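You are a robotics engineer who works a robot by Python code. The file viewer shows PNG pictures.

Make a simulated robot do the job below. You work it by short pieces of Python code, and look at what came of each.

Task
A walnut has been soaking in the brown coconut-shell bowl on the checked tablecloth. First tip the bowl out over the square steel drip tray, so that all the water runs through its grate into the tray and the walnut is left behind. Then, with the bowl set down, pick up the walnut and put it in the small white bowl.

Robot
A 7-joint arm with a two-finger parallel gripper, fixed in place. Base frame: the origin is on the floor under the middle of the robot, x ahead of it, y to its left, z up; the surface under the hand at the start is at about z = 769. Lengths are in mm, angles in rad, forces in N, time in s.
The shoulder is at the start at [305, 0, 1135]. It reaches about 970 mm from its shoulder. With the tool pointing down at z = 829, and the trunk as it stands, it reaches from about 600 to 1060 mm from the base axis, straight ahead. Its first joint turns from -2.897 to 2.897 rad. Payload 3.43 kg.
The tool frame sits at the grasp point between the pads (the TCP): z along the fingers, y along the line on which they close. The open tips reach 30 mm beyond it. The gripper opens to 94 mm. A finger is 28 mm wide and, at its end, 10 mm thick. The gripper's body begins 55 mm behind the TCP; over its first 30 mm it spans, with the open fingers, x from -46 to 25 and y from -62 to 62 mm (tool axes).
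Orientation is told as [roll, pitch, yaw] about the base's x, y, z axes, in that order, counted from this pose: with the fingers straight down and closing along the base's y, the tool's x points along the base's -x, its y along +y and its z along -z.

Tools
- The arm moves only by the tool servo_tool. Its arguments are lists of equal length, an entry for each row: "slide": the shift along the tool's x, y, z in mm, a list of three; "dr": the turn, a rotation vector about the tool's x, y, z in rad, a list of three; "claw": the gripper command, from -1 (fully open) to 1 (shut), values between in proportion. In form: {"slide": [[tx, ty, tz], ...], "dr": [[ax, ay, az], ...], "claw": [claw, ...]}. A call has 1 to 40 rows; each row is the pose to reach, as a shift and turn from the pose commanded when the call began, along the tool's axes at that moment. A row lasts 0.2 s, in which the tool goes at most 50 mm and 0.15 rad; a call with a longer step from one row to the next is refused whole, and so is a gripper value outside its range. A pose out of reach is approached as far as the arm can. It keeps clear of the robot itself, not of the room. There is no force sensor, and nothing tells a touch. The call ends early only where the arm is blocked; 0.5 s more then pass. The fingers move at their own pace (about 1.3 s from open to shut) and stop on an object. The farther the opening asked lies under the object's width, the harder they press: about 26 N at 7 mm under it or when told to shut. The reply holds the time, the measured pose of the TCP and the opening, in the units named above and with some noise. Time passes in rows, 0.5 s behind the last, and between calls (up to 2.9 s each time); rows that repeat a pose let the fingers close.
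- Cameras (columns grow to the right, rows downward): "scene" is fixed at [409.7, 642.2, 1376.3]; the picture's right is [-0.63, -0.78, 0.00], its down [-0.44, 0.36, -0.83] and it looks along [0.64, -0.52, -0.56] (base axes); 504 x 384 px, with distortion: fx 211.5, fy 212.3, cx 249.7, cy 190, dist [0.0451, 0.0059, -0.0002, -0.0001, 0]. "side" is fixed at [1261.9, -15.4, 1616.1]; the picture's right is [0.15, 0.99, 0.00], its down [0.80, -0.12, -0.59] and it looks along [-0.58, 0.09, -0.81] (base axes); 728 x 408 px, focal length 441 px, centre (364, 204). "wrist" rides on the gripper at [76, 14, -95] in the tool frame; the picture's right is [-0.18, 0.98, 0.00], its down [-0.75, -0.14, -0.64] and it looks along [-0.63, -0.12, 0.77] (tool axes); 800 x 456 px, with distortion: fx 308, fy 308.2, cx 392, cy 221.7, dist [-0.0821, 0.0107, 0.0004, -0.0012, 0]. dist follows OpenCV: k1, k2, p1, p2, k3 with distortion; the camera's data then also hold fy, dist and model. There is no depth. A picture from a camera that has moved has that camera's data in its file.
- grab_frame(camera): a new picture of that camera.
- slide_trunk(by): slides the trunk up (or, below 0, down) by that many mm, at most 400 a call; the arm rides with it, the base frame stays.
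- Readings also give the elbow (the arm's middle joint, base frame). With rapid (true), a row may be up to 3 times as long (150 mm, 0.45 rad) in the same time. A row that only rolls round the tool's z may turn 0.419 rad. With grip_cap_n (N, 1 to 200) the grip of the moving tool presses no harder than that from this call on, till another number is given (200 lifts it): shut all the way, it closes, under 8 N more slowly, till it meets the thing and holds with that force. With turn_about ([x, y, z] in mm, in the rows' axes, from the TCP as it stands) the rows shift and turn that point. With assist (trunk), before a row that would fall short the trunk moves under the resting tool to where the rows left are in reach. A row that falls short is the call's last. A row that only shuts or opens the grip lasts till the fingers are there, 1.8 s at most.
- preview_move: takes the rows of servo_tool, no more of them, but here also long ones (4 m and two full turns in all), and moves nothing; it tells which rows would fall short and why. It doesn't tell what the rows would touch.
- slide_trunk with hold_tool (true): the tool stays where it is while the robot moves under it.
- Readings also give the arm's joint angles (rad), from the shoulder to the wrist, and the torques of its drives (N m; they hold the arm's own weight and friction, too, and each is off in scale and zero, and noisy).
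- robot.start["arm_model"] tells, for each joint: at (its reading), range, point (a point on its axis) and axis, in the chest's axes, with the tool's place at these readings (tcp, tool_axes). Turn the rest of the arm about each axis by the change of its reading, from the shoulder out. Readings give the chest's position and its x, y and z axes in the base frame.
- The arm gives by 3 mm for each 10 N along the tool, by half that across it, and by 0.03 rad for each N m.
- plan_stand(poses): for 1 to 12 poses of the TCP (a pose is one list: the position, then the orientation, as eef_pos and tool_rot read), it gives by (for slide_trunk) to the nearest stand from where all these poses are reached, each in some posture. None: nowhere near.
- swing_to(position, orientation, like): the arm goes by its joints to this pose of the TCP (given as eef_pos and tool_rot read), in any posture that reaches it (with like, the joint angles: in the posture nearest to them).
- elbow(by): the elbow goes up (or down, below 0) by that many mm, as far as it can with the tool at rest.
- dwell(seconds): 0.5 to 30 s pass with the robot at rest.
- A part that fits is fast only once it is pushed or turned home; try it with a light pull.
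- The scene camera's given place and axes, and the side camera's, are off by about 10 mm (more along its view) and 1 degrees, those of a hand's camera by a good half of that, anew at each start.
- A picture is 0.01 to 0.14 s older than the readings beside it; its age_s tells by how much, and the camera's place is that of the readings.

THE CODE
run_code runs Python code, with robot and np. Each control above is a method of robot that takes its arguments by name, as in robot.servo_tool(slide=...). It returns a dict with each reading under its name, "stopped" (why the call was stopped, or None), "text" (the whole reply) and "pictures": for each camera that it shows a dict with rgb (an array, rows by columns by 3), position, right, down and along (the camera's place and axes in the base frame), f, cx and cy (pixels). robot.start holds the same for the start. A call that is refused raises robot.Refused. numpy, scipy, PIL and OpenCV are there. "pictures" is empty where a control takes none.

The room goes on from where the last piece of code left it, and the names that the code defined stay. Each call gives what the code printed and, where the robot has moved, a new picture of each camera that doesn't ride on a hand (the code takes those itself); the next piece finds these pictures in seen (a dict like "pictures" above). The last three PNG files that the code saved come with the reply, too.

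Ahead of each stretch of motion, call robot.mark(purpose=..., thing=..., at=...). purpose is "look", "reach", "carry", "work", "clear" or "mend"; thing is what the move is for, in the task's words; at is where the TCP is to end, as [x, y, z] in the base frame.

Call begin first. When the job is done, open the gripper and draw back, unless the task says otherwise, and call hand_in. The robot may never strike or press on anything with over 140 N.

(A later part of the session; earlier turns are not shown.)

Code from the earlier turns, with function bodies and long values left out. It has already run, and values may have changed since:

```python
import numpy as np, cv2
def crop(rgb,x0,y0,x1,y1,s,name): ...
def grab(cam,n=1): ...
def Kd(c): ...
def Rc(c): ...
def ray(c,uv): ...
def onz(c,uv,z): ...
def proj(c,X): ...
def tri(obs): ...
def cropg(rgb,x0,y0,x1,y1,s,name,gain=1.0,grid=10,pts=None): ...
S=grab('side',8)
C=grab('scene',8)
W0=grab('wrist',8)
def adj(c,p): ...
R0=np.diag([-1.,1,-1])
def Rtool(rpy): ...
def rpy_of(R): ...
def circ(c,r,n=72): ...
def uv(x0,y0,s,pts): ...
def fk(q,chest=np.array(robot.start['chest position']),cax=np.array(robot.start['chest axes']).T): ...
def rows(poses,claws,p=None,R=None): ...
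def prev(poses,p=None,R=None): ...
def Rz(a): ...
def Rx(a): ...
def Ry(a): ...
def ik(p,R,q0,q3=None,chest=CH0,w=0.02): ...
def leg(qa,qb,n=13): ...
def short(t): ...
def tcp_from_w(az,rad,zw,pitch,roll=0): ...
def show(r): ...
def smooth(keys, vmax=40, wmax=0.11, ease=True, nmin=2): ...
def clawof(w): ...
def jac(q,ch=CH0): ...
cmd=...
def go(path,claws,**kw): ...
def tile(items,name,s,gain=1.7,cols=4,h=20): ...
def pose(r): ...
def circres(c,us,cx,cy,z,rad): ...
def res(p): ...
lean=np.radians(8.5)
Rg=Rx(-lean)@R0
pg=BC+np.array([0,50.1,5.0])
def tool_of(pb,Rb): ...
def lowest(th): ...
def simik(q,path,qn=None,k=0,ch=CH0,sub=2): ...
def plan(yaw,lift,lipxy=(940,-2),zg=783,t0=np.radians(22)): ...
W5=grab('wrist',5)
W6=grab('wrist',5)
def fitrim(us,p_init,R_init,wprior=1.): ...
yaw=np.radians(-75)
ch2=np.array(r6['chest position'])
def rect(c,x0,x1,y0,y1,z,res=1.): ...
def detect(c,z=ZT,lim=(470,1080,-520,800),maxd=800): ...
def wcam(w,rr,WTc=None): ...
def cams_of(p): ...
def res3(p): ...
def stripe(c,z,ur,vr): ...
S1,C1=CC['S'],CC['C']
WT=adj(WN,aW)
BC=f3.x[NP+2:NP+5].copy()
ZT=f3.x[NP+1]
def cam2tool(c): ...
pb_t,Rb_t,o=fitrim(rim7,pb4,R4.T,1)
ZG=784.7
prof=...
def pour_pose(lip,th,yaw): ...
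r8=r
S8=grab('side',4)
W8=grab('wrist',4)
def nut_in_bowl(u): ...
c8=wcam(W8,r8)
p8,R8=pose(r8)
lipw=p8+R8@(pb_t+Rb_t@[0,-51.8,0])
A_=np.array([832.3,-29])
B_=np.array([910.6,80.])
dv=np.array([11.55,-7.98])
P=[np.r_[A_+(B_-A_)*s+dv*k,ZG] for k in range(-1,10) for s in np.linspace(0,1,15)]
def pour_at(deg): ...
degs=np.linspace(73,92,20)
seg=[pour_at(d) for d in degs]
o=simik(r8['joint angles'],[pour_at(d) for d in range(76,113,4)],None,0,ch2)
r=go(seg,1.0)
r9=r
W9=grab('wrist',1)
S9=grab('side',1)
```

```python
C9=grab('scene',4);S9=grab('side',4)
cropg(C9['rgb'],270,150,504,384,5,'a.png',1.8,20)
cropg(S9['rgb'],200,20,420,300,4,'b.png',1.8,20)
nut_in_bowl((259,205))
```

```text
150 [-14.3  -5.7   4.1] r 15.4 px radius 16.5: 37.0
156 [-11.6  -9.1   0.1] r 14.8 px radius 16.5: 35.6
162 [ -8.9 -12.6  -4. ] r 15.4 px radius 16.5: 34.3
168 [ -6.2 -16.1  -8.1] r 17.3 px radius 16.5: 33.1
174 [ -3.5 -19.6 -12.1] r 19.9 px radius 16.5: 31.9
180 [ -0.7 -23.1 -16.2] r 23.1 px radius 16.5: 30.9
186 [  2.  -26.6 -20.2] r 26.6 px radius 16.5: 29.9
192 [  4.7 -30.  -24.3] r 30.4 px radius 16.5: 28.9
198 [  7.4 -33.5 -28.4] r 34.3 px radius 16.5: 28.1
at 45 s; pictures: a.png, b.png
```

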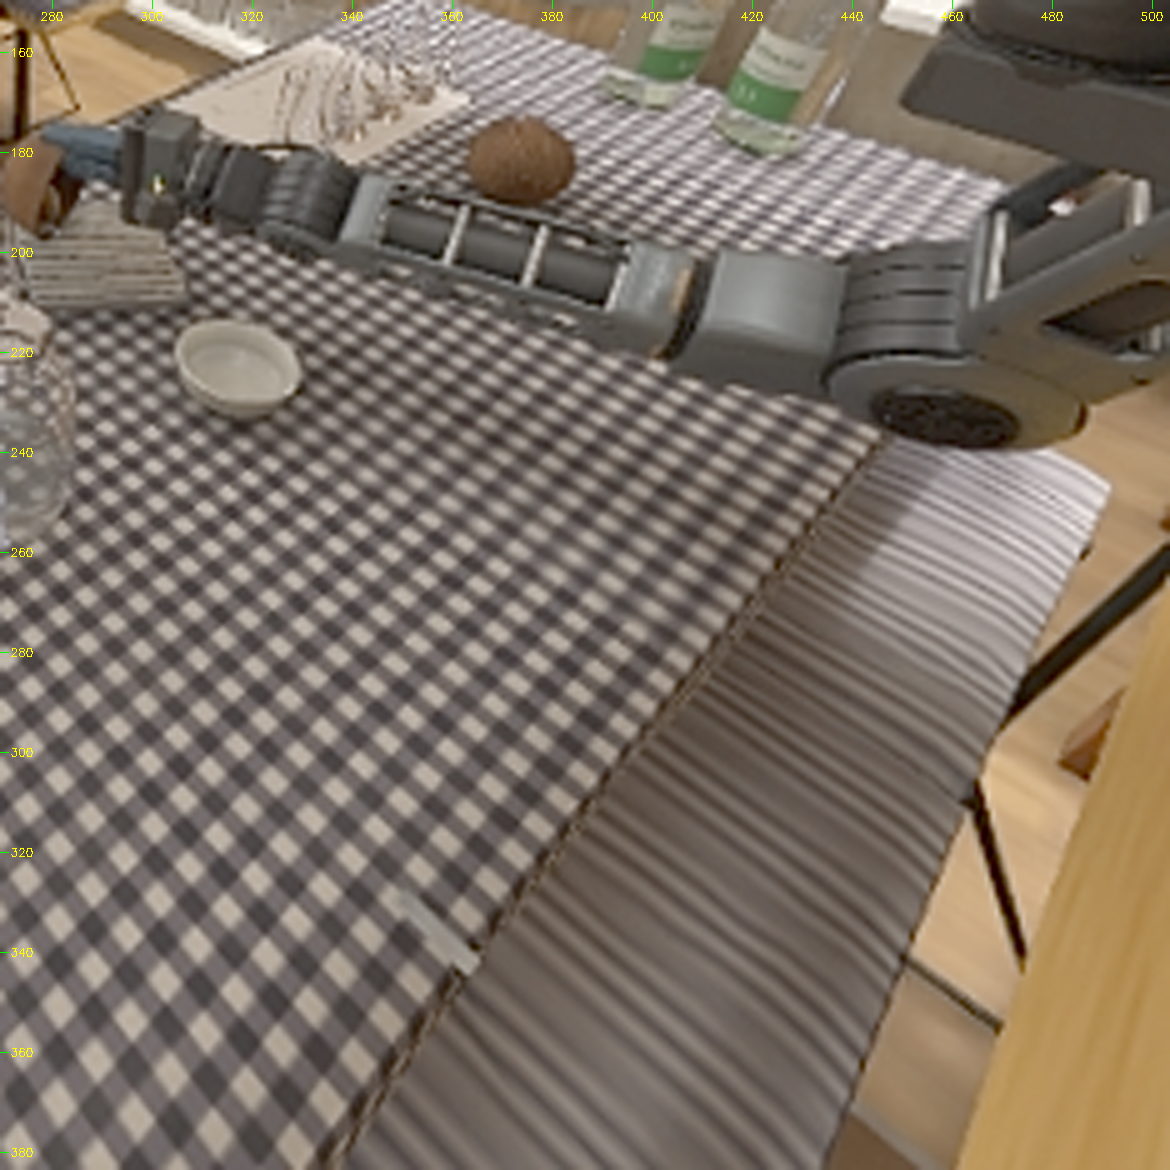

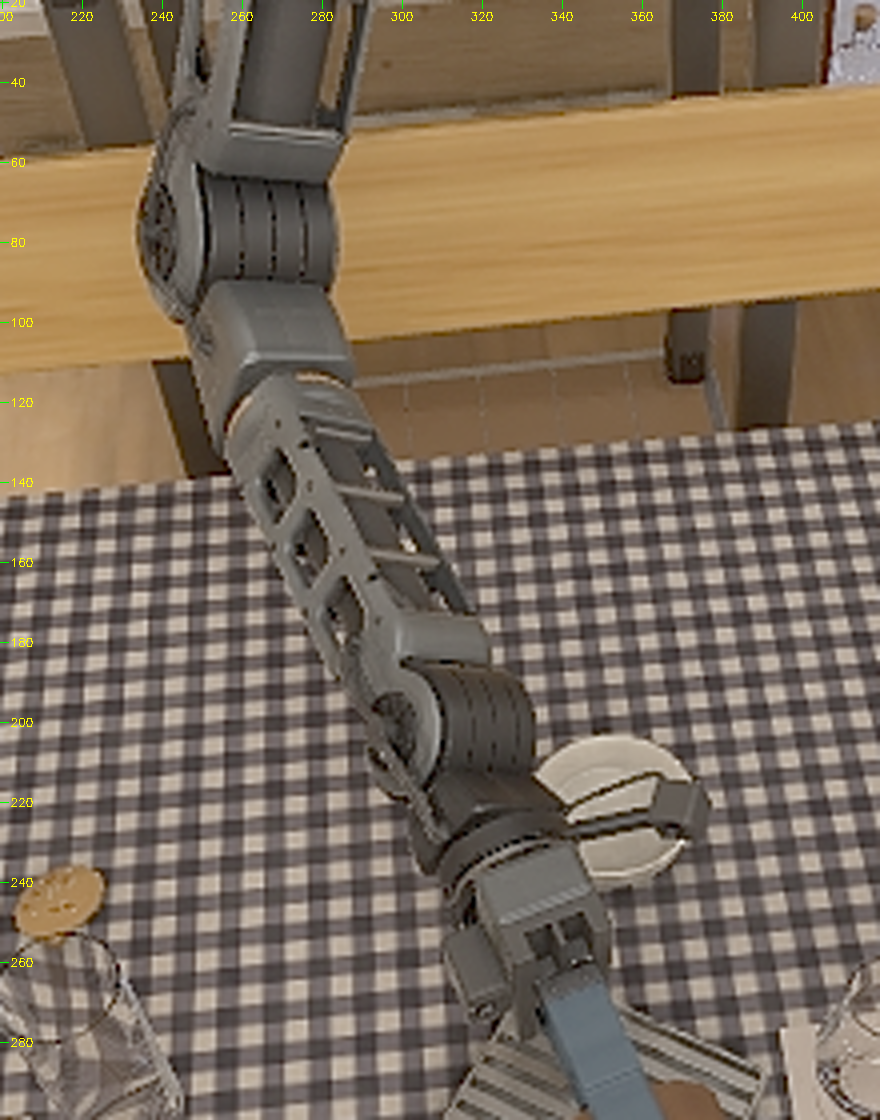

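```python
n1=np.cross(ray(S1,(200,112)),ray(S1,(400,93)));n2=np.cross(ray(C1,(461.5,383)),ray(C1,(503,277)))
for y in (-150,0,300):
    X=np.linalg.solve([n1,n2,[0,1,0]],[n1@S1['position'],n2@C1['position'],y]);print('lower edge',X.round())
n3=np.cross(ray(S1,(200,58.5)),ray(S1,(400,42)))
for x in (X[0]-40,X[0]-20,X[0],): print('top edge if x',np.linalg.solve([n3,[1,0,0],[0,1,0]],[n3@S1['position'],x,-100]).round())
WB=np.array([729.7,34.7,800.]);wbr=circ(WB,48)
def last_at(deg):
    t=np.radians(deg);f_=np.interp(deg,[92,110],[0,1])
    return pour_pose([955-4*f_,8-8*f_,ZG+np.interp(deg,[92,106,112,116,120],[2.3,3,7,16,30])],t,yaw+np.radians(4)*f_)
dd_=np.arange(94,121,2.)
o=simik(r9['joint angles'],[last_at(d) for d in dd_],None,0,ch2)
for d,q in zip(dd_,o):
    p,R,pts=fk(q,ch2);body=np.array([p+R@[x,y,z] for x in(-25,25) for y in(-55,55) for z in(-55,-110)])
    print(d,q.round(2),'elb',pts[3].round(),'wr',pts[5].round(),'to white',np.linalg.norm(wbr-pts[5],axis=1).min().round(),'body low',body[body[:,2].argmin()].round())
```

```text
lower edge [ 243. -150.  735.]
lower edge [246.   0. 737.]
lower edge [253. 300. 741.]
top edge if x [ 213. -100.  892.]
top edge if x [ 233. -100.  906.]
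top edge if x [ 253. -100.  920.]
94.0 [ 1.22  0.4  -1.52  1.49 -0.22  0.01  2.19] elb [ 396. -135.  955.] wr [742. -52. 899.] to white 106.0 body low [876.  13. 836.]
96.0 [ 1.23  0.38 -1.52  1.47 -0.23  0.07  2.18] elb [ 392. -130.  952.] wr [738. -56. 891.] to white 101.0 body low [874.  11. 833.]
98.0 [ 1.25  0.36 -1.51  1.46 -0.24  0.13  2.17] elb [ 388. -125.  950.] wr [735. -59. 883.] to white 95.0 body low [819.  -7. 830.]
100.0 [ 1.26  0.35 -1.5   1.44 -0.25  0.18  2.16] elb [ 384. -120.  947.] wr [732. -63. 875.] to white 90.0 body low [818. -10. 825.]
102.0 [ 1.27  0.33 -1.49  1.42 -0.25  0.25  2.15] elb [ 382. -116.  946.] wr [729. -66. 867.] to white 86.0 body low [816. -12. 821.]
104.0 [ 1.27  0.32 -1.48  1.4  -0.25  0.31  2.14] elb [ 380. -112.  944.] wr [727. -70. 859.] to white 82.0 body low [815. -14. 816.]
106.0 [ 1.27  0.31 -1.46  1.37 -0.25  0.37  2.12] elb [ 379. -108.  943.] wr [725. -73. 851.] to white 79.0 body low [814. -17. 811.]
108.0 [ 1.27  0.3  -1.44  1.35 -0.24  0.42  2.11] elb [ 378. -105.  942.] wr [723. -76. 844.] to white 77.0 body low [813. -19. 808.]
110.0 [ 1.26  0.29 -1.43  1.33 -0.23  0.48  2.1 ] elb [ 378. -103.  941.] wr [721. -80. 837.] to white 76.0 body low [812. -21. 804.]
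112.0 [ 1.25  0.28 -1.4   1.31 -0.22  0.54  2.08] elb [378. -99. 940.] wr [720. -80. 829.] to white 73.0 body low [811. -21. 801.]
114.0 [ 1.24  0.27 -1.38  1.29 -0.21  0.58  2.06] elb [378. -95. 939.] wr [719. -81. 825.] to white 72.0 body low [811. -21. 801.]
116.0 [ 1.23  0.26 -1.36  1.28 -0.2   0.62  2.04] elb [378. -92. 938.] wr [718. -81. 821.] to white 71.0 body low [811. -21. 800.]
118.0 [ 1.22  0.26 -1.35  1.27 -0.19  0.66  2.03] elb [378. -90. 938.] wr [717. -81. 820.] to white 71.0 body low [811. -21. 802.]
120.0 [ 1.21  0.25 -1.33  1.27 -0.18  0.7   2.02] elb [378. -88. 937.] wr [717. -81. 818.] to white 71.0 body low [811. -21. 804.]
at 45 s; pictures: none, as the robot has not moved
```

```python
seg=[last_at(d) for d in np.linspace(93,110,18)];print(short(prev(seg)))
robot.mark(purpose='work',thing='tip the brown coconut-shell bowl out over the drip tray',at=seg[-1][0].round().tolist())
r=go(seg,1.0);r10=r
W10=grab('wrist',1);S10=grab('side',1)
cropg(W10['rgb'],0,60,420,456,3,'a.png',1.5,20)
cropg(S10['rgb'],270,190,420,395,5,'b.png',1.5,10)
```

```text
OK
{'stopped': None, 't': 48.9, 'eef_pos': [909.4, -12.1, 883.2], 'tool_rot': [1.799, -0.006, -1.227], 'width': 9.2, 'joint angles': [1.276, 0.278, -1.421, 1.34, -0.281, 0.483, 2.131], 'elbow': [376.6, -99.1, 939.9], 'chest position': [305.9, -0.4, 1323.5], 'joint torques': [-0.08, 8.61, 6.17, 8.91, 0.22, 0.98, -0.04]}
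err [0.1 0.2 0.3] [-0.001 -0.001  0.001]
at 49 s; pictures: scene, side, a.png, b.png
```

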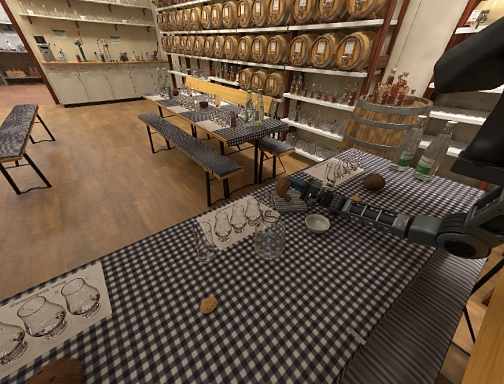

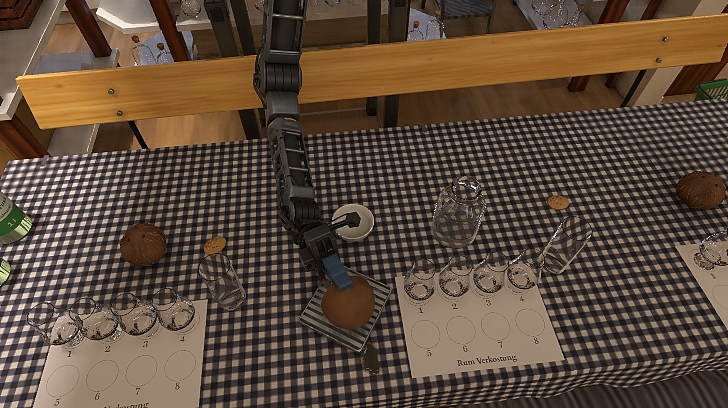

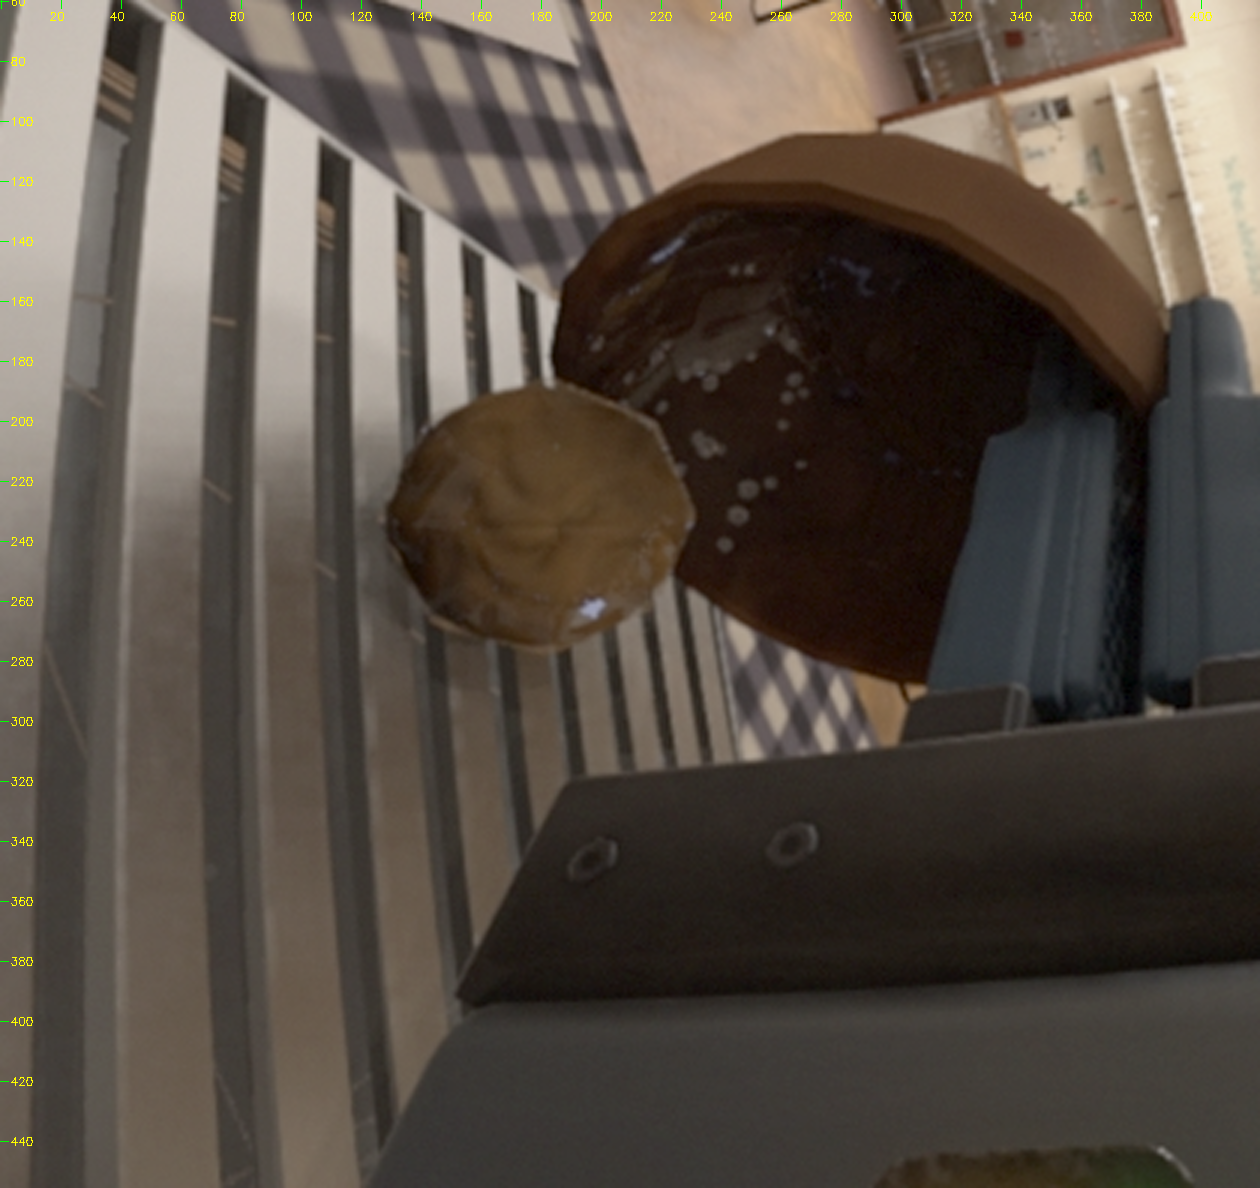

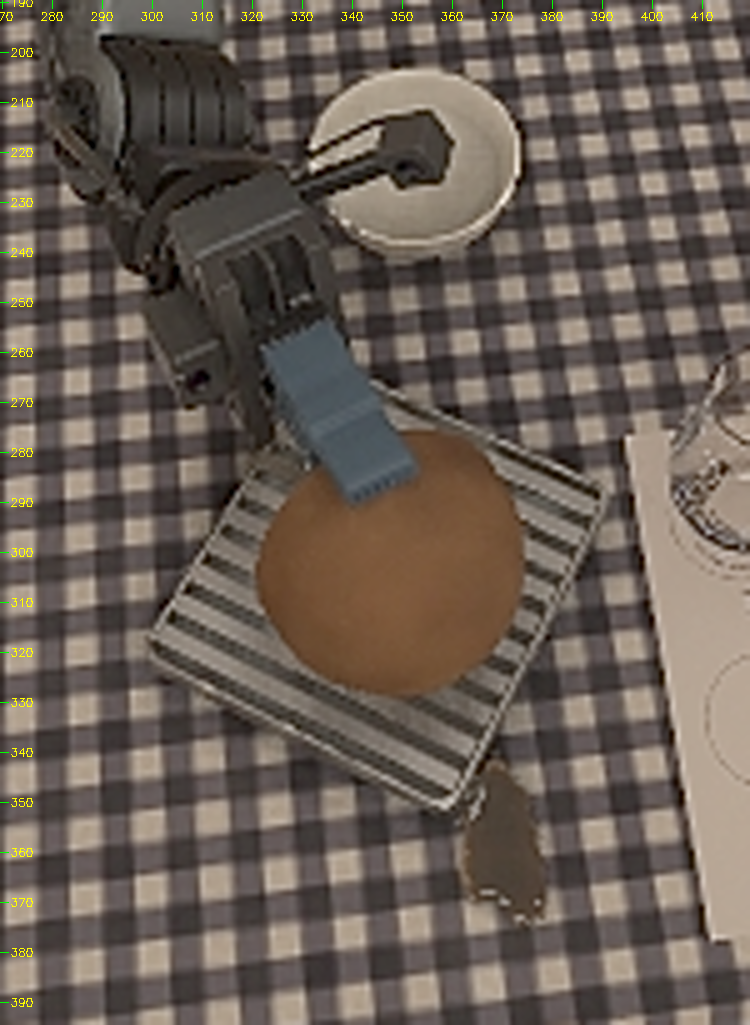

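```python
c10=wcam(W10,r10);print('nut',[onz(c10,(180,232),z).round(1) for z in (799,801,803)])
OBST={'carafe':[((771,260),52,890),((771,260),32,930)],'g1':[((912,145),34,882)],'g2':[((915,216),34,882)],'g3':[((918,287),34,882)],'g4':[((921,358),34,882)],'tall':[((882,453),32,908)],'tall2':[((863,-237),32,908)],'white':[((730,35),49,801)],'table':[((750,0),340,769)],'tray':[((917,-5),100,785)]}
def dist(P,rad):
    out={}
    for k,cs in OBST.items():
        out[k]=min((np.hypot(np.maximum(np.hypot(P[:,0]-c[0],P[:,1]-c[1])-r_,0),np.maximum(P[:,2]-h,0))-rad).min() for c,r_,h in cs)
    return out
BOWLP=np.array([[a*np.cos(t),a*np.sin(t),b] for a,b in prof[::2].tolist()+[prof[-1].tolist()] for t in np.linspace(0,2*np.pi,24,endpoint=False)])
def check(q0,path,ch,bowl=True,w=10,every=2,skip=()):
    o=simik(q0,path,None,0,ch)
    for i,(q,(p,R)) in enumerate(zip(o,path)):
        if i%every and i!=len(path)-1: continue
        a,b_,pts=fk(q,ch)
        parts={'fore':(np.linspace(pts[3],pts[5],10),np.linspace(62,45,10)),'wrist':(np.linspace(pts[5],p-100*R[:,2],4),45),
         'body':(np.array([p+R@[x,y,z] for x in(-46,25) for y in(-62,0,62) for z in(-55,-110)]),0),'cam':(np.array([p+R@[85,14,-103]]),25),
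         'fing':(np.array([p+R@[x,s*(w/2+y),z] for x in(-14,14) for s in(-1,1) for y,z in((10,30),(18,8),(22,-40))]),0)}
        if bowl: parts['bowl']=((BOWLP@Rb_t.T+pb_t)@R.T+p,0)
        ds_=sorted((round(v),n+'-'+k) for n,(P,rad) in parts.items() for k,v in dist(P,rad).items() if k not in skip)
        print(i,p.round(),q.round(2),'err',np.linalg.norm(a-p).round(),'elb',pts[3].round(),ds_[:3])
    return o
pb_now=cmd['p']+cmd['R']@pb_t;print(pb_now)
rad=np.radians
keys=[(cmd['p'],cmd['R']),tool_of(np.array([938,12,885.]),Rz(rad(-68))@Rx(rad(85))),tool_of(np.array([895,70,975.]),Rz(rad(-52))@Rx(rad(42))),tool_of(np.array([795,240,1022.]),Rz(rad(-22))@Rx(rad(8))),
      (pg+[2,2,140],Rg),(pg+[0,2,60],Rg),(pg+[0,0,12],Rg)]
back=smooth(keys,34,.11)+[(pg+[0,0,5],Rg),(pg+[0,0,1.5],Rg),(pg,Rg)]
print(len(back),short(prev(back)))
o=check(r10['joint angles'],back,ch2)
NUT=onz(c10,(180,232),801)
print('to nut',[round(np.linalg.norm((BOWLP@Rb_t.T+pb_t)@R.T+p-NUT,axis=1).min()-18) for p,R in back[:8]])
```

```text
nut [array([919.7,   7.3, 799. ]), array([916.4,   7.9, 801. ]), array([913.1,   8.5, 803. ])]
[934.24858455  -5.7679749  839.04274442]
34 OK
0 [912. -10. 887.] [ 1.29  0.3  -1.45  1.37 -0.29  0.42  2.16] err 0.0 elb [ 376. -107.  942.] [(8, 'bowl-tray'), (21, 'body-tray'), (24, 'bowl-table')]
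2 [922.  -1. 909.] [ 1.32  0.46 -1.64  1.53 -0.29  0.1   2.32] err 0.0 elb [ 387. -161.  964.] [(24, 'bowl-tray'), (40, 'bowl-table'), (58, 'bowl-g1')]
4 [933.  12. 935.] [ 1.21  0.74 -1.76  1.67 -0.13 -0.23  2.45] err 0.0 elb [ 434. -236. 1024.] [(47, 'bowl-tray'), (50, 'bowl-g1'), (63, 'bowl-table')]
6 [938.  25. 960.] [ 1.08  1.04 -1.85  1.76  0.14 -0.43  2.53] err 0.0 elb [ 500. -283. 1113.] [(42, 'bowl-g1'), (71, 'bowl-tray'), (87, 'bowl-table')]
8 [937.  43. 983.] [ 0.94  1.33 -1.94  1.79  0.46 -0.5   2.55] err 0.0 elb [ 562. -291. 1216.] [(39, 'bowl-g1'), (89, 'fing-g1'), (94, 'bowl-tray')]
10 [ 929.   67. 1003.] [ 0.79  1.6  -2.06  1.79  0.83 -0.46  2.5 ] err 0.0 elb [ 614. -260. 1320.] [(37, 'bowl-g1'), (93, 'bowl-g2'), (93, 'fing-g1')]
12 [ 914.   99. 1019.] [ 0.59  1.84 -2.22  1.77  1.31 -0.38  2.27] err 0.0 elb [ 649. -194. 1409.] [(42, 'bowl-g1'), (82, 'bowl-g2'), (103, 'fing-g1')]
14 [ 891.  140. 1030.] [ 0.48  1.89 -2.21  1.74  1.69 -0.54  1.94] err 0.0 elb [ 665. -150. 1431.] [(56, 'bowl-g1'), (82, 'bowl-g2'), (106, 'bowl-carafe')]
16 [ 863.  191. 1037.] [ 0.36  1.89 -2.17  1.7   1.83 -0.74  1.8 ] err 0.0 elb [ 680. -104. 1432.] [(67, 'bowl-carafe'), (73, 'bowl-g1'), (85, 'bowl-g2')]
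18 [ 830.  249. 1039.] [ 0.2   1.88 -2.16  1.64  1.89 -0.91  1.72] err 0.0 elb [ 693.  -45. 1428.] [(34, 'bowl-carafe'), (79, 'fing-carafe'), (92, 'bowl-g2')]
20 [ 800.  308. 1036.] [ 0.05  1.86 -2.15  1.58  1.92 -1.03  1.66] err 0.0 elb [ 698.   16. 1419.] [(32, 'bowl-carafe'), (77, 'fing-carafe'), (110, 'bowl-g3')]
22 [ 770.  367. 1027.] [-0.11  1.82 -2.16  1.48  1.93 -1.12  1.6 ] err 0.0 elb [ 694.   79. 1403.] [(28, 'bowl-carafe'), (89, 'fing-carafe'), (124, 'bowl-g3')]
24 [ 743.  422. 1001.] [-0.27  1.75 -2.17  1.36  1.91 -1.17  1.53] err 0.0 elb [ 682.  139. 1375.] [(48, 'bowl-carafe'), (99, 'bowl-tall'), (113, 'fing-tall')]
26 [731. 445. 943.] [-0.36  1.64 -2.21  1.25  1.86 -1.15  1.5 ] err 0.0 elb [ 671.  173. 1330.] [(45, 'bowl-carafe'), (79, 'bowl-tall'), (105, 'fing-tall')]
28 [731. 441. 876.] [-0.39  1.52 -2.25  1.15  1.82 -1.08  1.48] err 0.0 elb [ 664.  182. 1282.] [(32, 'bowl-carafe'), (49, 'bowl-table'), (76, 'body-tall')]
30 [731. 440. 843.] [-0.41  1.46 -2.27  1.08  1.81 -1.06  1.45] err 0.0 elb [ 656.  189. 1256.] [(23, 'bowl-table'), (31, 'bowl-carafe'), (73, 'body-tall')]
32 [731. 440. 833.] [-0.42  1.44 -2.27  1.05  1.81 -1.05  1.44] err 0.0 elb [ 653.  191. 1248.] [(17, 'bowl-table'), (31, 'bowl-carafe'), (73, 'body-tall')]
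33 [731. 440. 831.] [-0.42  1.44 -2.27  1.05  1.81 -1.05  1.44] err 0.0 elb [ 653.  191. 1247.] [(16, 'bowl-table'), (31, 'bowl-carafe'), (73, 'body-tall')]
to nut [11, 10, 9, 12, 18, 28, 41, 53]
at 49 s; pictures: scene, side
```

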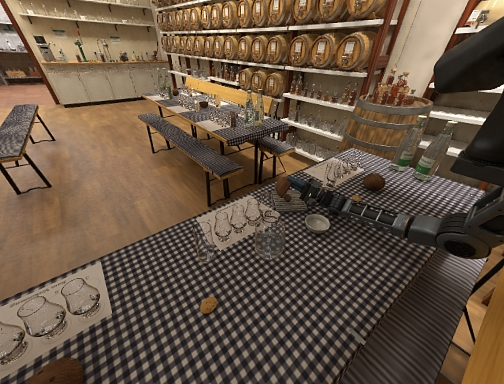

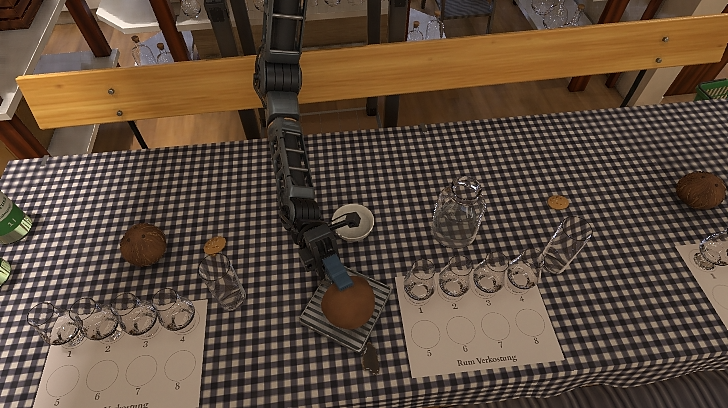

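```python
keys=[(cmd['p'],cmd['R']),tool_of(np.array([958,5,868.]),Rz(rad(-70))@Rx(rad(78))),tool_of(np.array([950,22,915.]),Rz(rad(-64))@Rx(rad(30))),tool_of(np.array([885,95,990.]),Rz(rad(-48))@Rx(rad(6))),tool_of(np.array([790,245,1020.]),Rz(rad(-20))),
      (pg+[2,2,140],Rg),(pg+[0,2,60],Rg),(pg+[0,0,12],Rg)]
back=smooth(keys,34,.125)+[(pg+[0,0,5],Rg),(pg+[0,0,1.5],Rg),(pg,Rg)]
print(len(back),short(prev(back)))
o=check(r10['joint angles'],back,ch2,skip=('table',))
print('to nut',[round(np.linalg.norm((BOWLP@Rb_t.T+pb_t)@R.T+p-NUT,axis=1).min()-18) for p,R in back[:12]])
```

```text
36 OK
0 [913. -11. 886.] [ 1.28  0.3  -1.45  1.36 -0.29  0.42  2.16] err 0.0 elb [ 378. -107.  942.] [(7, 'bowl-tray'), (20, 'body-tray'), (33, 'wrist-white')]
2 [932.  -2. 901.] [ 1.27  0.47 -1.6   1.51 -0.28  0.07  2.31] err 0.0 elb [ 396. -161.  966.] [(16, 'bowl-tray'), (55, 'body-tray'), (62, 'bowl-g1')]
4 [953.   6. 916.] [ 1.13  0.76 -1.73  1.6  -0.09 -0.27  2.45] err 0.0 elb [ 456. -231. 1030.] [(28, 'bowl-tray'), (61, 'bowl-g1'), (86, 'body-tray')]
6 [973.  10. 924.] [ 0.97  1.06 -1.83  1.59  0.24 -0.46  2.52] err 0.0 elb [ 531. -264. 1120.] [(35, 'bowl-tray'), (64, 'bowl-g1'), (98, 'cam-g1')]
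8 [988.  13. 928.] [ 0.81  1.34 -1.97  1.52  0.67 -0.5   2.5 ] err 0.0 elb [ 599. -254. 1217.] [(41, 'bowl-tray'), (66, 'bowl-g1'), (105, 'fing-g1')]
10 [991.  25. 937.] [ 0.63  1.55 -2.13  1.43  1.24 -0.5   2.25] err 0.0 elb [ 649. -210. 1297.] [(51, 'bowl-tray'), (59, 'bowl-g1'), (99, 'fing-g1')]
12 [978.  50. 955.] [ 0.53  1.61 -2.12  1.36  1.61 -0.73  1.94] err 0.0 elb [ 669. -175. 1321.] [(41, 'bowl-g1'), (76, 'bowl-tray'), (78, 'fing-g1')]
14 [950.  90. 982.] [ 0.43  1.65 -2.08  1.34  1.77 -0.98  1.8 ] err 0.0 elb [ 685. -137. 1340.] [(30, 'bowl-g1'), (71, 'fing-g1'), (88, 'bowl-g2')]
16 [ 913.  138. 1009.] [ 0.33  1.7  -2.06  1.35  1.85 -1.16  1.73] err 0.0 elb [ 696.  -98. 1359.] [(58, 'bowl-g1'), (79, 'bowl-g2'), (96, 'fing-g1')]
18 [ 873.  190. 1024.] [ 0.25  1.73 -2.05  1.42  1.86 -1.24  1.7 ] err 0.0 elb [ 701.  -65. 1372.] [(76, 'bowl-carafe'), (76, 'bowl-g1'), (84, 'bowl-g2')]
20 [ 834.  244. 1030.] [ 0.17  1.75 -2.04  1.49  1.84 -1.25  1.69] err 0.0 elb [ 705.  -30. 1378.] [(37, 'bowl-carafe'), (72, 'fing-carafe'), (92, 'bowl-g2')]
22 [ 800.  302. 1029.] [ 0.06  1.74 -2.03  1.51  1.81 -1.25  1.68] err 0.0 elb [ 706.   13. 1376.] [(32, 'bowl-carafe'), (71, 'fing-carafe'), (109, 'bowl-g2')]
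24 [ 770.  362. 1022.] [-0.07  1.72 -2.02  1.47  1.79 -1.27  1.64] err 0.0 elb [ 702.   66. 1367.] [(26, 'bowl-carafe'), (81, 'fing-carafe'), (121, 'bowl-g3')]
26 [ 743.  419. 1001.] [-0.22  1.66 -2.03  1.37  1.77 -1.28  1.57] err 0.0 elb [ 690.  123. 1345.] [(46, 'bowl-carafe'), (100, 'bowl-tall'), (112, 'fing-tall')]
28 [731. 446. 944.] [-0.31  1.56 -2.07  1.25  1.73 -1.25  1.52] err 0.0 elb [ 677.  157. 1304.] [(45, 'bowl-carafe'), (79, 'bowl-tall'), (106, 'fing-tall')]
30 [731. 441. 877.] [-0.34  1.46 -2.11  1.15  1.68 -1.18  1.5 ] err 0.0 elb [ 668.  166. 1259.] [(32, 'bowl-carafe'), (77, 'body-tall'), (78, 'bowl-tall')]
32 [731. 440. 843.] [-0.37  1.4  -2.13  1.08  1.67 -1.15  1.47] err 0.0 elb [ 660.  173. 1235.] [(31, 'bowl-carafe'), (73, 'body-tall'), (77, 'body-carafe')]
34 [731. 440. 833.] [-0.38  1.38 -2.13  1.05  1.66 -1.14  1.46] err 0.0 elb [ 656.  176. 1228.] [(31, 'bowl-carafe'), (73, 'body-tall'), (75, 'body-carafe')]
35 [731. 440. 831.] [-0.38  1.38 -2.13  1.05  1.66 -1.14  1.46] err 0.0 elb [ 656.  176. 1227.] [(31, 'bowl-carafe'), (73, 'body-tall'), (75, 'body-carafe')]
to nut [11, 12, 13, 13, 14, 16, 19, 22, 27, 31, 35, 41]
at 49 s; pictures: scene, side
```

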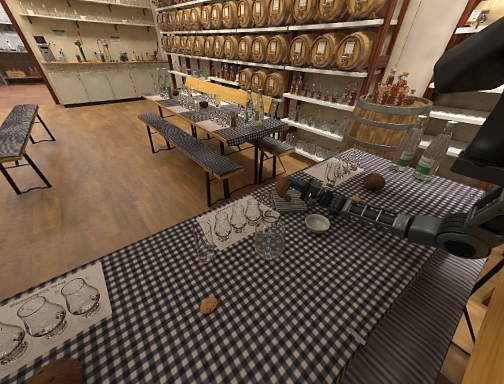

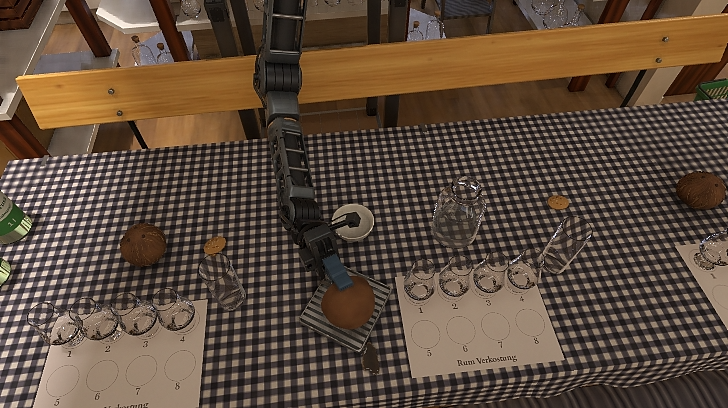

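```python
robot.mark(purpose='carry',thing='brown coconut-shell bowl',at=pg.round().tolist())
r=go(back,1.0);r11=r
W11=grab('wrist',3);S11=grab('side',6);C11=grab('scene',6)
a=np.hstack([W5['rgb'][60:330,140:660],W11['rgb'][60:330,140:660]]);cropg(a,0,0,1040,270,1,'a.png',1.6,0)
cropg(S11['rgb'],290,190,420,390,6,'b.png',1.5,10)
```

```text
{'stopped': None, 't': 56.4, 'eef_pos': [731.1, 441.4, 831.2], 'tool_rot': [-0.153, 0.001, 0.005], 'width': 9.2, 'joint angles': [-0.372, 1.368, -2.101, 1.058, 1.634, -1.161, 1.464], 'elbow': [654.4, 172.5, 1225.5], 'chest position': [306.0, 1.3, 1322.0], 'joint torques': [-0.07, 25.71, 8.68, -0.92, -0.29, -0.34, 0.0]}
err [0.1 1.6 0.2] [-0.005  0.001  0.005]
at 56 s; pictures: scene, side, a.png, b.png
```

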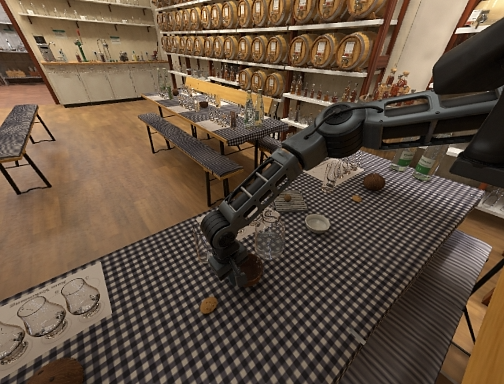

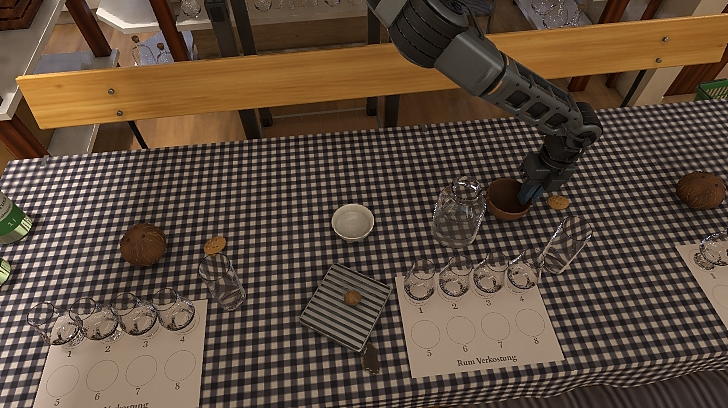

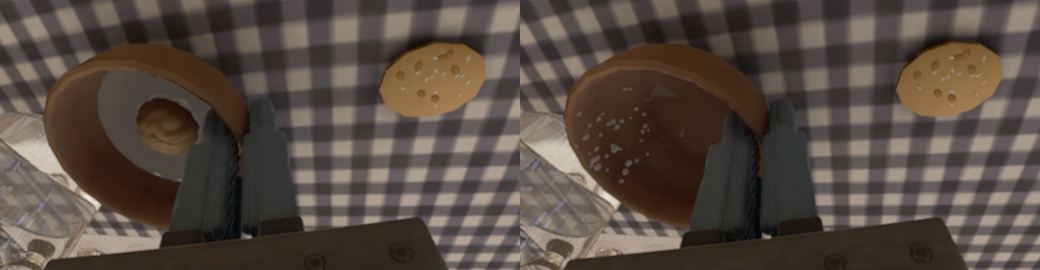

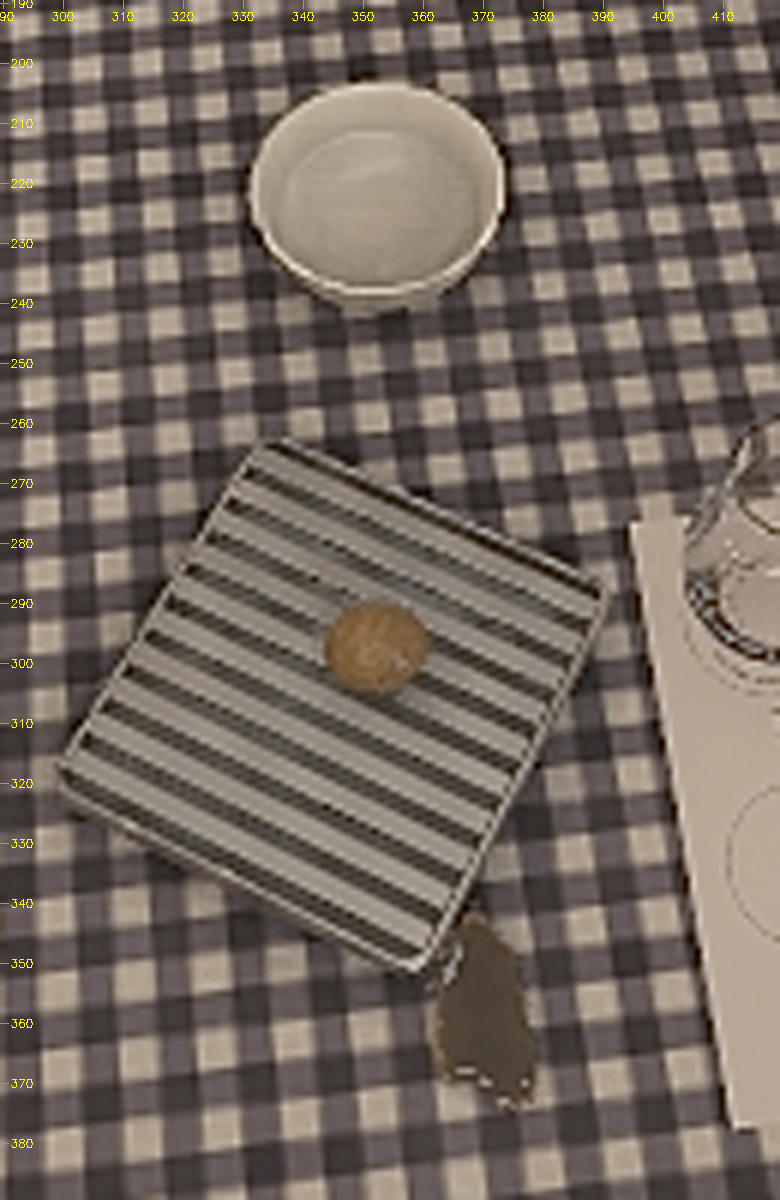

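```python
NUT,e=tri([(S1,(352.3,297.3)),(c10,(180,232))]);print('nut',NUT.round(1),e)
print('size',np.linalg.norm(onz(S1,uv(290,190,6,[(324,647)])[0],NUT[2])-onz(S1,uv(290,190,6,[(431,647)])[0],NUT[2])))
up=[(pg,Rg)]+smooth([(pg,Rg),(pg+[0,7,50],Rg),(pg+[3,8,135],Rx(-lean*.6)@R0)],34)
pn_pre=np.array([NUT[0]-3,NUT[1],885.])
over=smooth([up[-1],(np.array([765,365,1000.]),Rx(-lean*.2)@R0),(np.array([825,190,995.]),R0),(np.array([890,45,945.]),R0),(pn_pre,R0)],42)
print(len(up),len(over),short(prev(up+over+[(np.r_[NUT[:2],819],R0)])))
o=check(r11['joint angles'],up+over+[(np.r_[NUT[:2],850],R0),(np.r_[NUT[:2],819],R0)],ch2,bowl=False,w=60,skip=('table',))
```

```text
nut [913.7   8.1 802.7] [array([0.1, 0. ]), array([0.3, 0.6])]
size 35.6612460289533
7 15 OK
0 [731. 440. 831.] [-0.37  1.36 -2.1   1.05  1.63 -1.15  1.46] err 0.0 elb [ 656.  173. 1222.] [(73, 'body-tall'), (75, 'body-carafe'), (76, 'wrist-tall')]
2 [731. 445. 865.] [-0.35  1.42 -2.09  1.11  1.65 -1.19  1.48] err 0.0 elb [ 663.  170. 1244.] [(74, 'body-tall'), (87, 'fing-carafe'), (87, 'wrist-tall')]
4 [732. 448. 932.] [-0.3   1.53 -2.04  1.24  1.68 -1.23  1.53] err 0.0 elb [ 678.  152. 1290.] [(97, 'fing-carafe'), (106, 'body-tall'), (107, 'fing-tall')]
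6 [734. 448. 966.] [-0.26  1.58 -2.01  1.31  1.7  -1.24  1.54] err 0.0 elb [ 685.  139. 1312.] [(107, 'fing-carafe'), (109, 'fing-tall'), (133, 'body-tall')]
8 [747. 413. 982.] [-0.16  1.62 -2.    1.41  1.69 -1.21  1.54] err 0.0 elb [ 697.   99. 1328.] [(84, 'fing-carafe'), (98, 'fing-tall'), (129, 'body-carafe')]
10 [ 773.  341. 1005.] [ 0.04  1.67 -1.99  1.57  1.68 -1.17  1.49] err 0.0 elb [ 708.   21. 1351.] [(46, 'fing-carafe'), (109, 'fing-tall'), (131, 'body-carafe')]
12 [ 799.  264. 1005.] [ 0.21  1.69 -2.01  1.66  1.67 -1.13  1.4 ] err 0.0 elb [ 705.  -49. 1359.] [(45, 'fing-carafe'), (115, 'fing-g2'), (118, 'fing-g3')]
14 [825. 189. 995.] [ 0.36  1.69 -2.03  1.67  1.66 -1.1   1.27] err 0.0 elb [ 693. -106. 1358.] [(40, 'fing-carafe'), (91, 'fing-g1'), (93, 'fing-g2')]
16 [856. 115. 982.] [ 0.47  1.68 -2.05  1.63  1.66 -1.09  1.11] err 0.0 elb [ 679. -151. 1351.] [(71, 'fing-g1'), (82, 'fing-g2'), (97, 'fing-carafe')]
18 [888.  50. 950.] [ 0.54  1.62 -2.09  1.5   1.66 -1.06  0.92] err 0.0 elb [ 668. -178. 1325.] [(44, 'fing-g1'), (100, 'fing-g2'), (123, 'body-g1')]
20 [907.  14. 897.] [ 0.54  1.52 -2.12  1.35  1.65 -1.02  0.8 ] err 0.0 elb [ 665. -178. 1285.] [(50, 'fing-g1'), (81, 'body-g1'), (82, 'fing-tray')]
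22 [914.   8. 850.] [ 0.51  1.44 -2.14  1.23  1.63 -0.99  0.74] err 0.0 elb [ 666. -165. 1250.] [(35, 'fing-tray'), (50, 'body-g1'), (52, 'fing-g1')]
23 [914.   8. 819.] [ 0.49  1.38 -2.16  1.16  1.62 -0.96  0.71] err 0.0 elb [ 665. -154. 1227.] [(4, 'fing-tray'), (44, 'body-g1'), (52, 'fing-g1')]
at 56 s; pictures: scene, side
```

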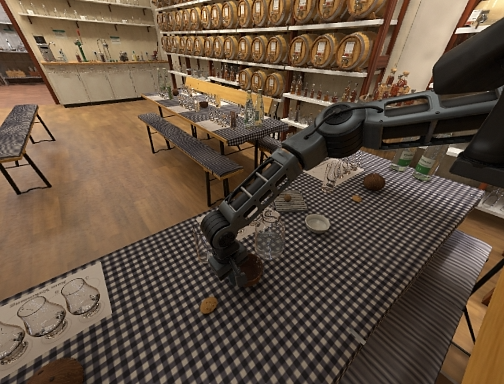

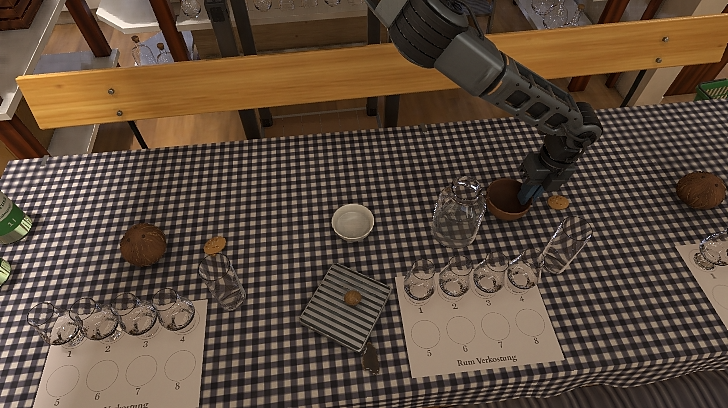

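```python
robot.mark(purpose='clear',thing='brown coconut-shell bowl',at=up[-1][0].round().tolist())
r=go(up,clawof(34))
if not r['bad']:
    robot.mark(purpose='reach',thing='walnut',at=[914,8,820])
    r=go(over,clawof(60))
r12=r
W12=grab('wrist',4);S12=grab('side',3)
c12=wcam(W12,r12)
cropg(W12['rgb'],200,20,600,320,3,'a.png',1.5,20,pts=proj(c12,[NUT]))
cropg(S12['rgb'],420,150,610,290,5,'b.png',1.5,10,pts=proj(S1,circ(BC,51)))
```

```text
{'stopped': None, 't': 59.4, 'eef_pos': [735.2, 448.5, 966.9], 'tool_rot': [-0.096, 0.002, 0.001], 'width': 33.9, 'joint angles': [-0.267, 1.576, -2.014, 1.304, 1.698, -1.241, 1.543], 'elbow': [683.1, 141.2, 1313.4], 'chest position': [307.3, 0.5, 1327.2], 'joint torques': [0.21, 26.97, 11.25, -0.87, -0.29, -0.16, 0.01]}
err [1.2 0.7 0.9] [-0.007  0.002  0.001]
{'stopped': None, 't': 63.5, 'eef_pos': [910.2, 8.4, 884.9], 'tool_rot': [-0.005, 0.001, 0.001], 'width': 60.1, 'joint angles': [0.543, 1.497, -2.121, 1.325, 1.634, -1.023, 0.784], 'elbow': [663.2, -178.7, 1279.3], 'chest position': [307.5, 0.2, 1326.0], 'joint torques': [0.36, 25.54, 11.42, -1.23, -0.11, -0.27, 0.01]}
err [-0.5  0.3 -0.1] [-0.005  0.001  0.001]
at 64 s; pictures: scene, side, a.png, b.png
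```

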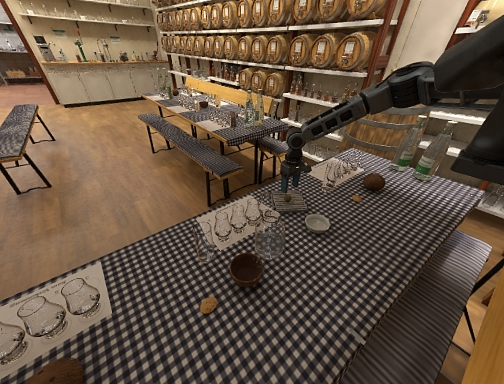

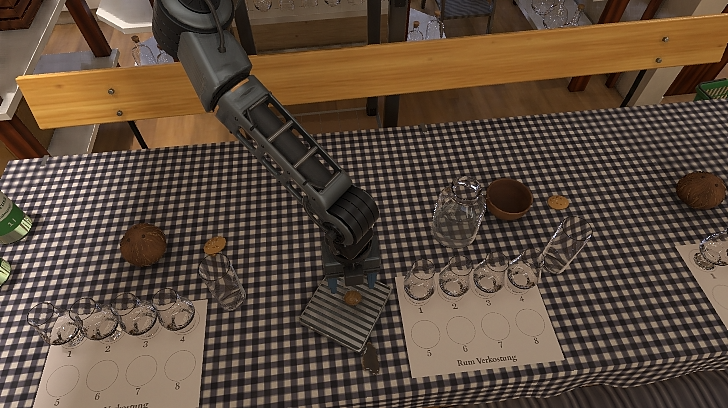

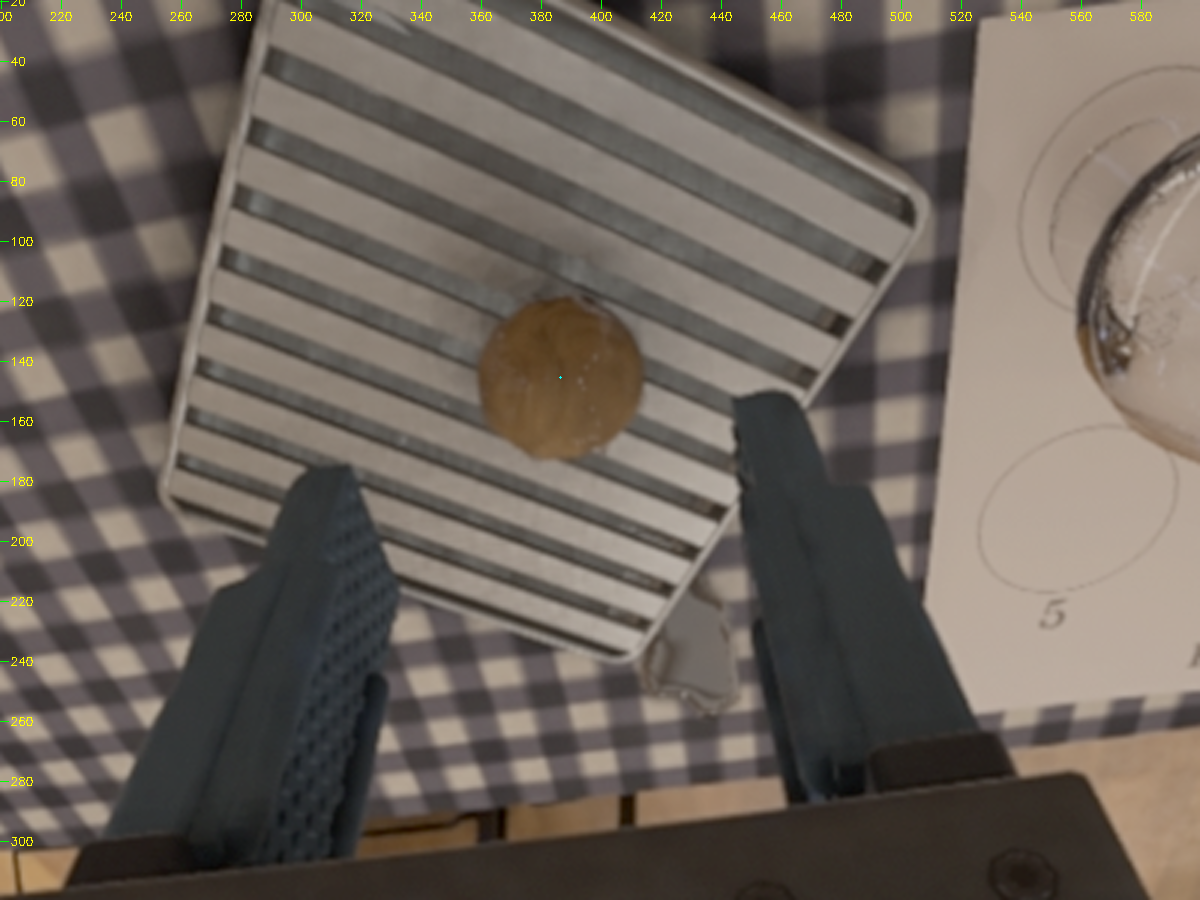

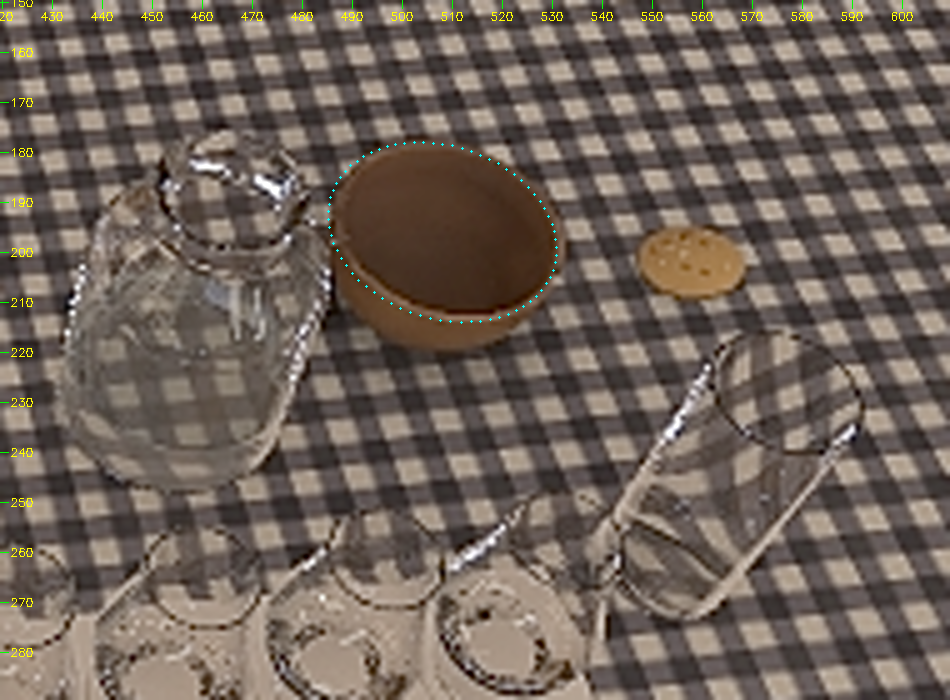

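```python
pn=np.array([913.7,8.1,820.5])
dn=smooth([(cmd['p'],cmd['R']),(pn,R0)],22)
robot.mark(purpose='reach',thing='walnut',at=pn.round().tolist())
r=go(dn+[(pn,R0)],[clawof(56)]*len(dn)+[1.0],grip_cap_n=15);r13=r
W13=grab('wrist',3)
cropg(W13['rgb'],200,20,600,320,3,'a.png',1.5,20)
S1i=dict(S1);tile([('S',S['rgb'],(352,222),[]),('C',C['rgb'],(317,223),[])],'b.png',12,1.2,2,26)
tile([('W0',W0['rgb'],(583,78),[]),('W6',W6['rgb'],(120,128),[])],'c.png',7,1.2,2,45)
```

```text
{'stopped': None, 't': 66.8, 'eef_pos': [913.9, 8.4, 821.1], 'tool_rot': [-0.003, -0.001, 0.001], 'width': 34.4, 'joint angles': [0.489, 1.374, -2.155, 1.161, 1.613, -0.958, 0.717], 'elbow': [664.6, -154.3, 1233.3], 'chest position': [307.3, -0.1, 1330.4], 'joint torques': [0.27, 26.0, 10.35, -0.31, -0.31, -0.14, 0.0]}
err [0.2 0.3 0.6] [-0.003 -0.001  0.001]
at 67 s; pictures: scene, side, a.png, b.png, c.png
```

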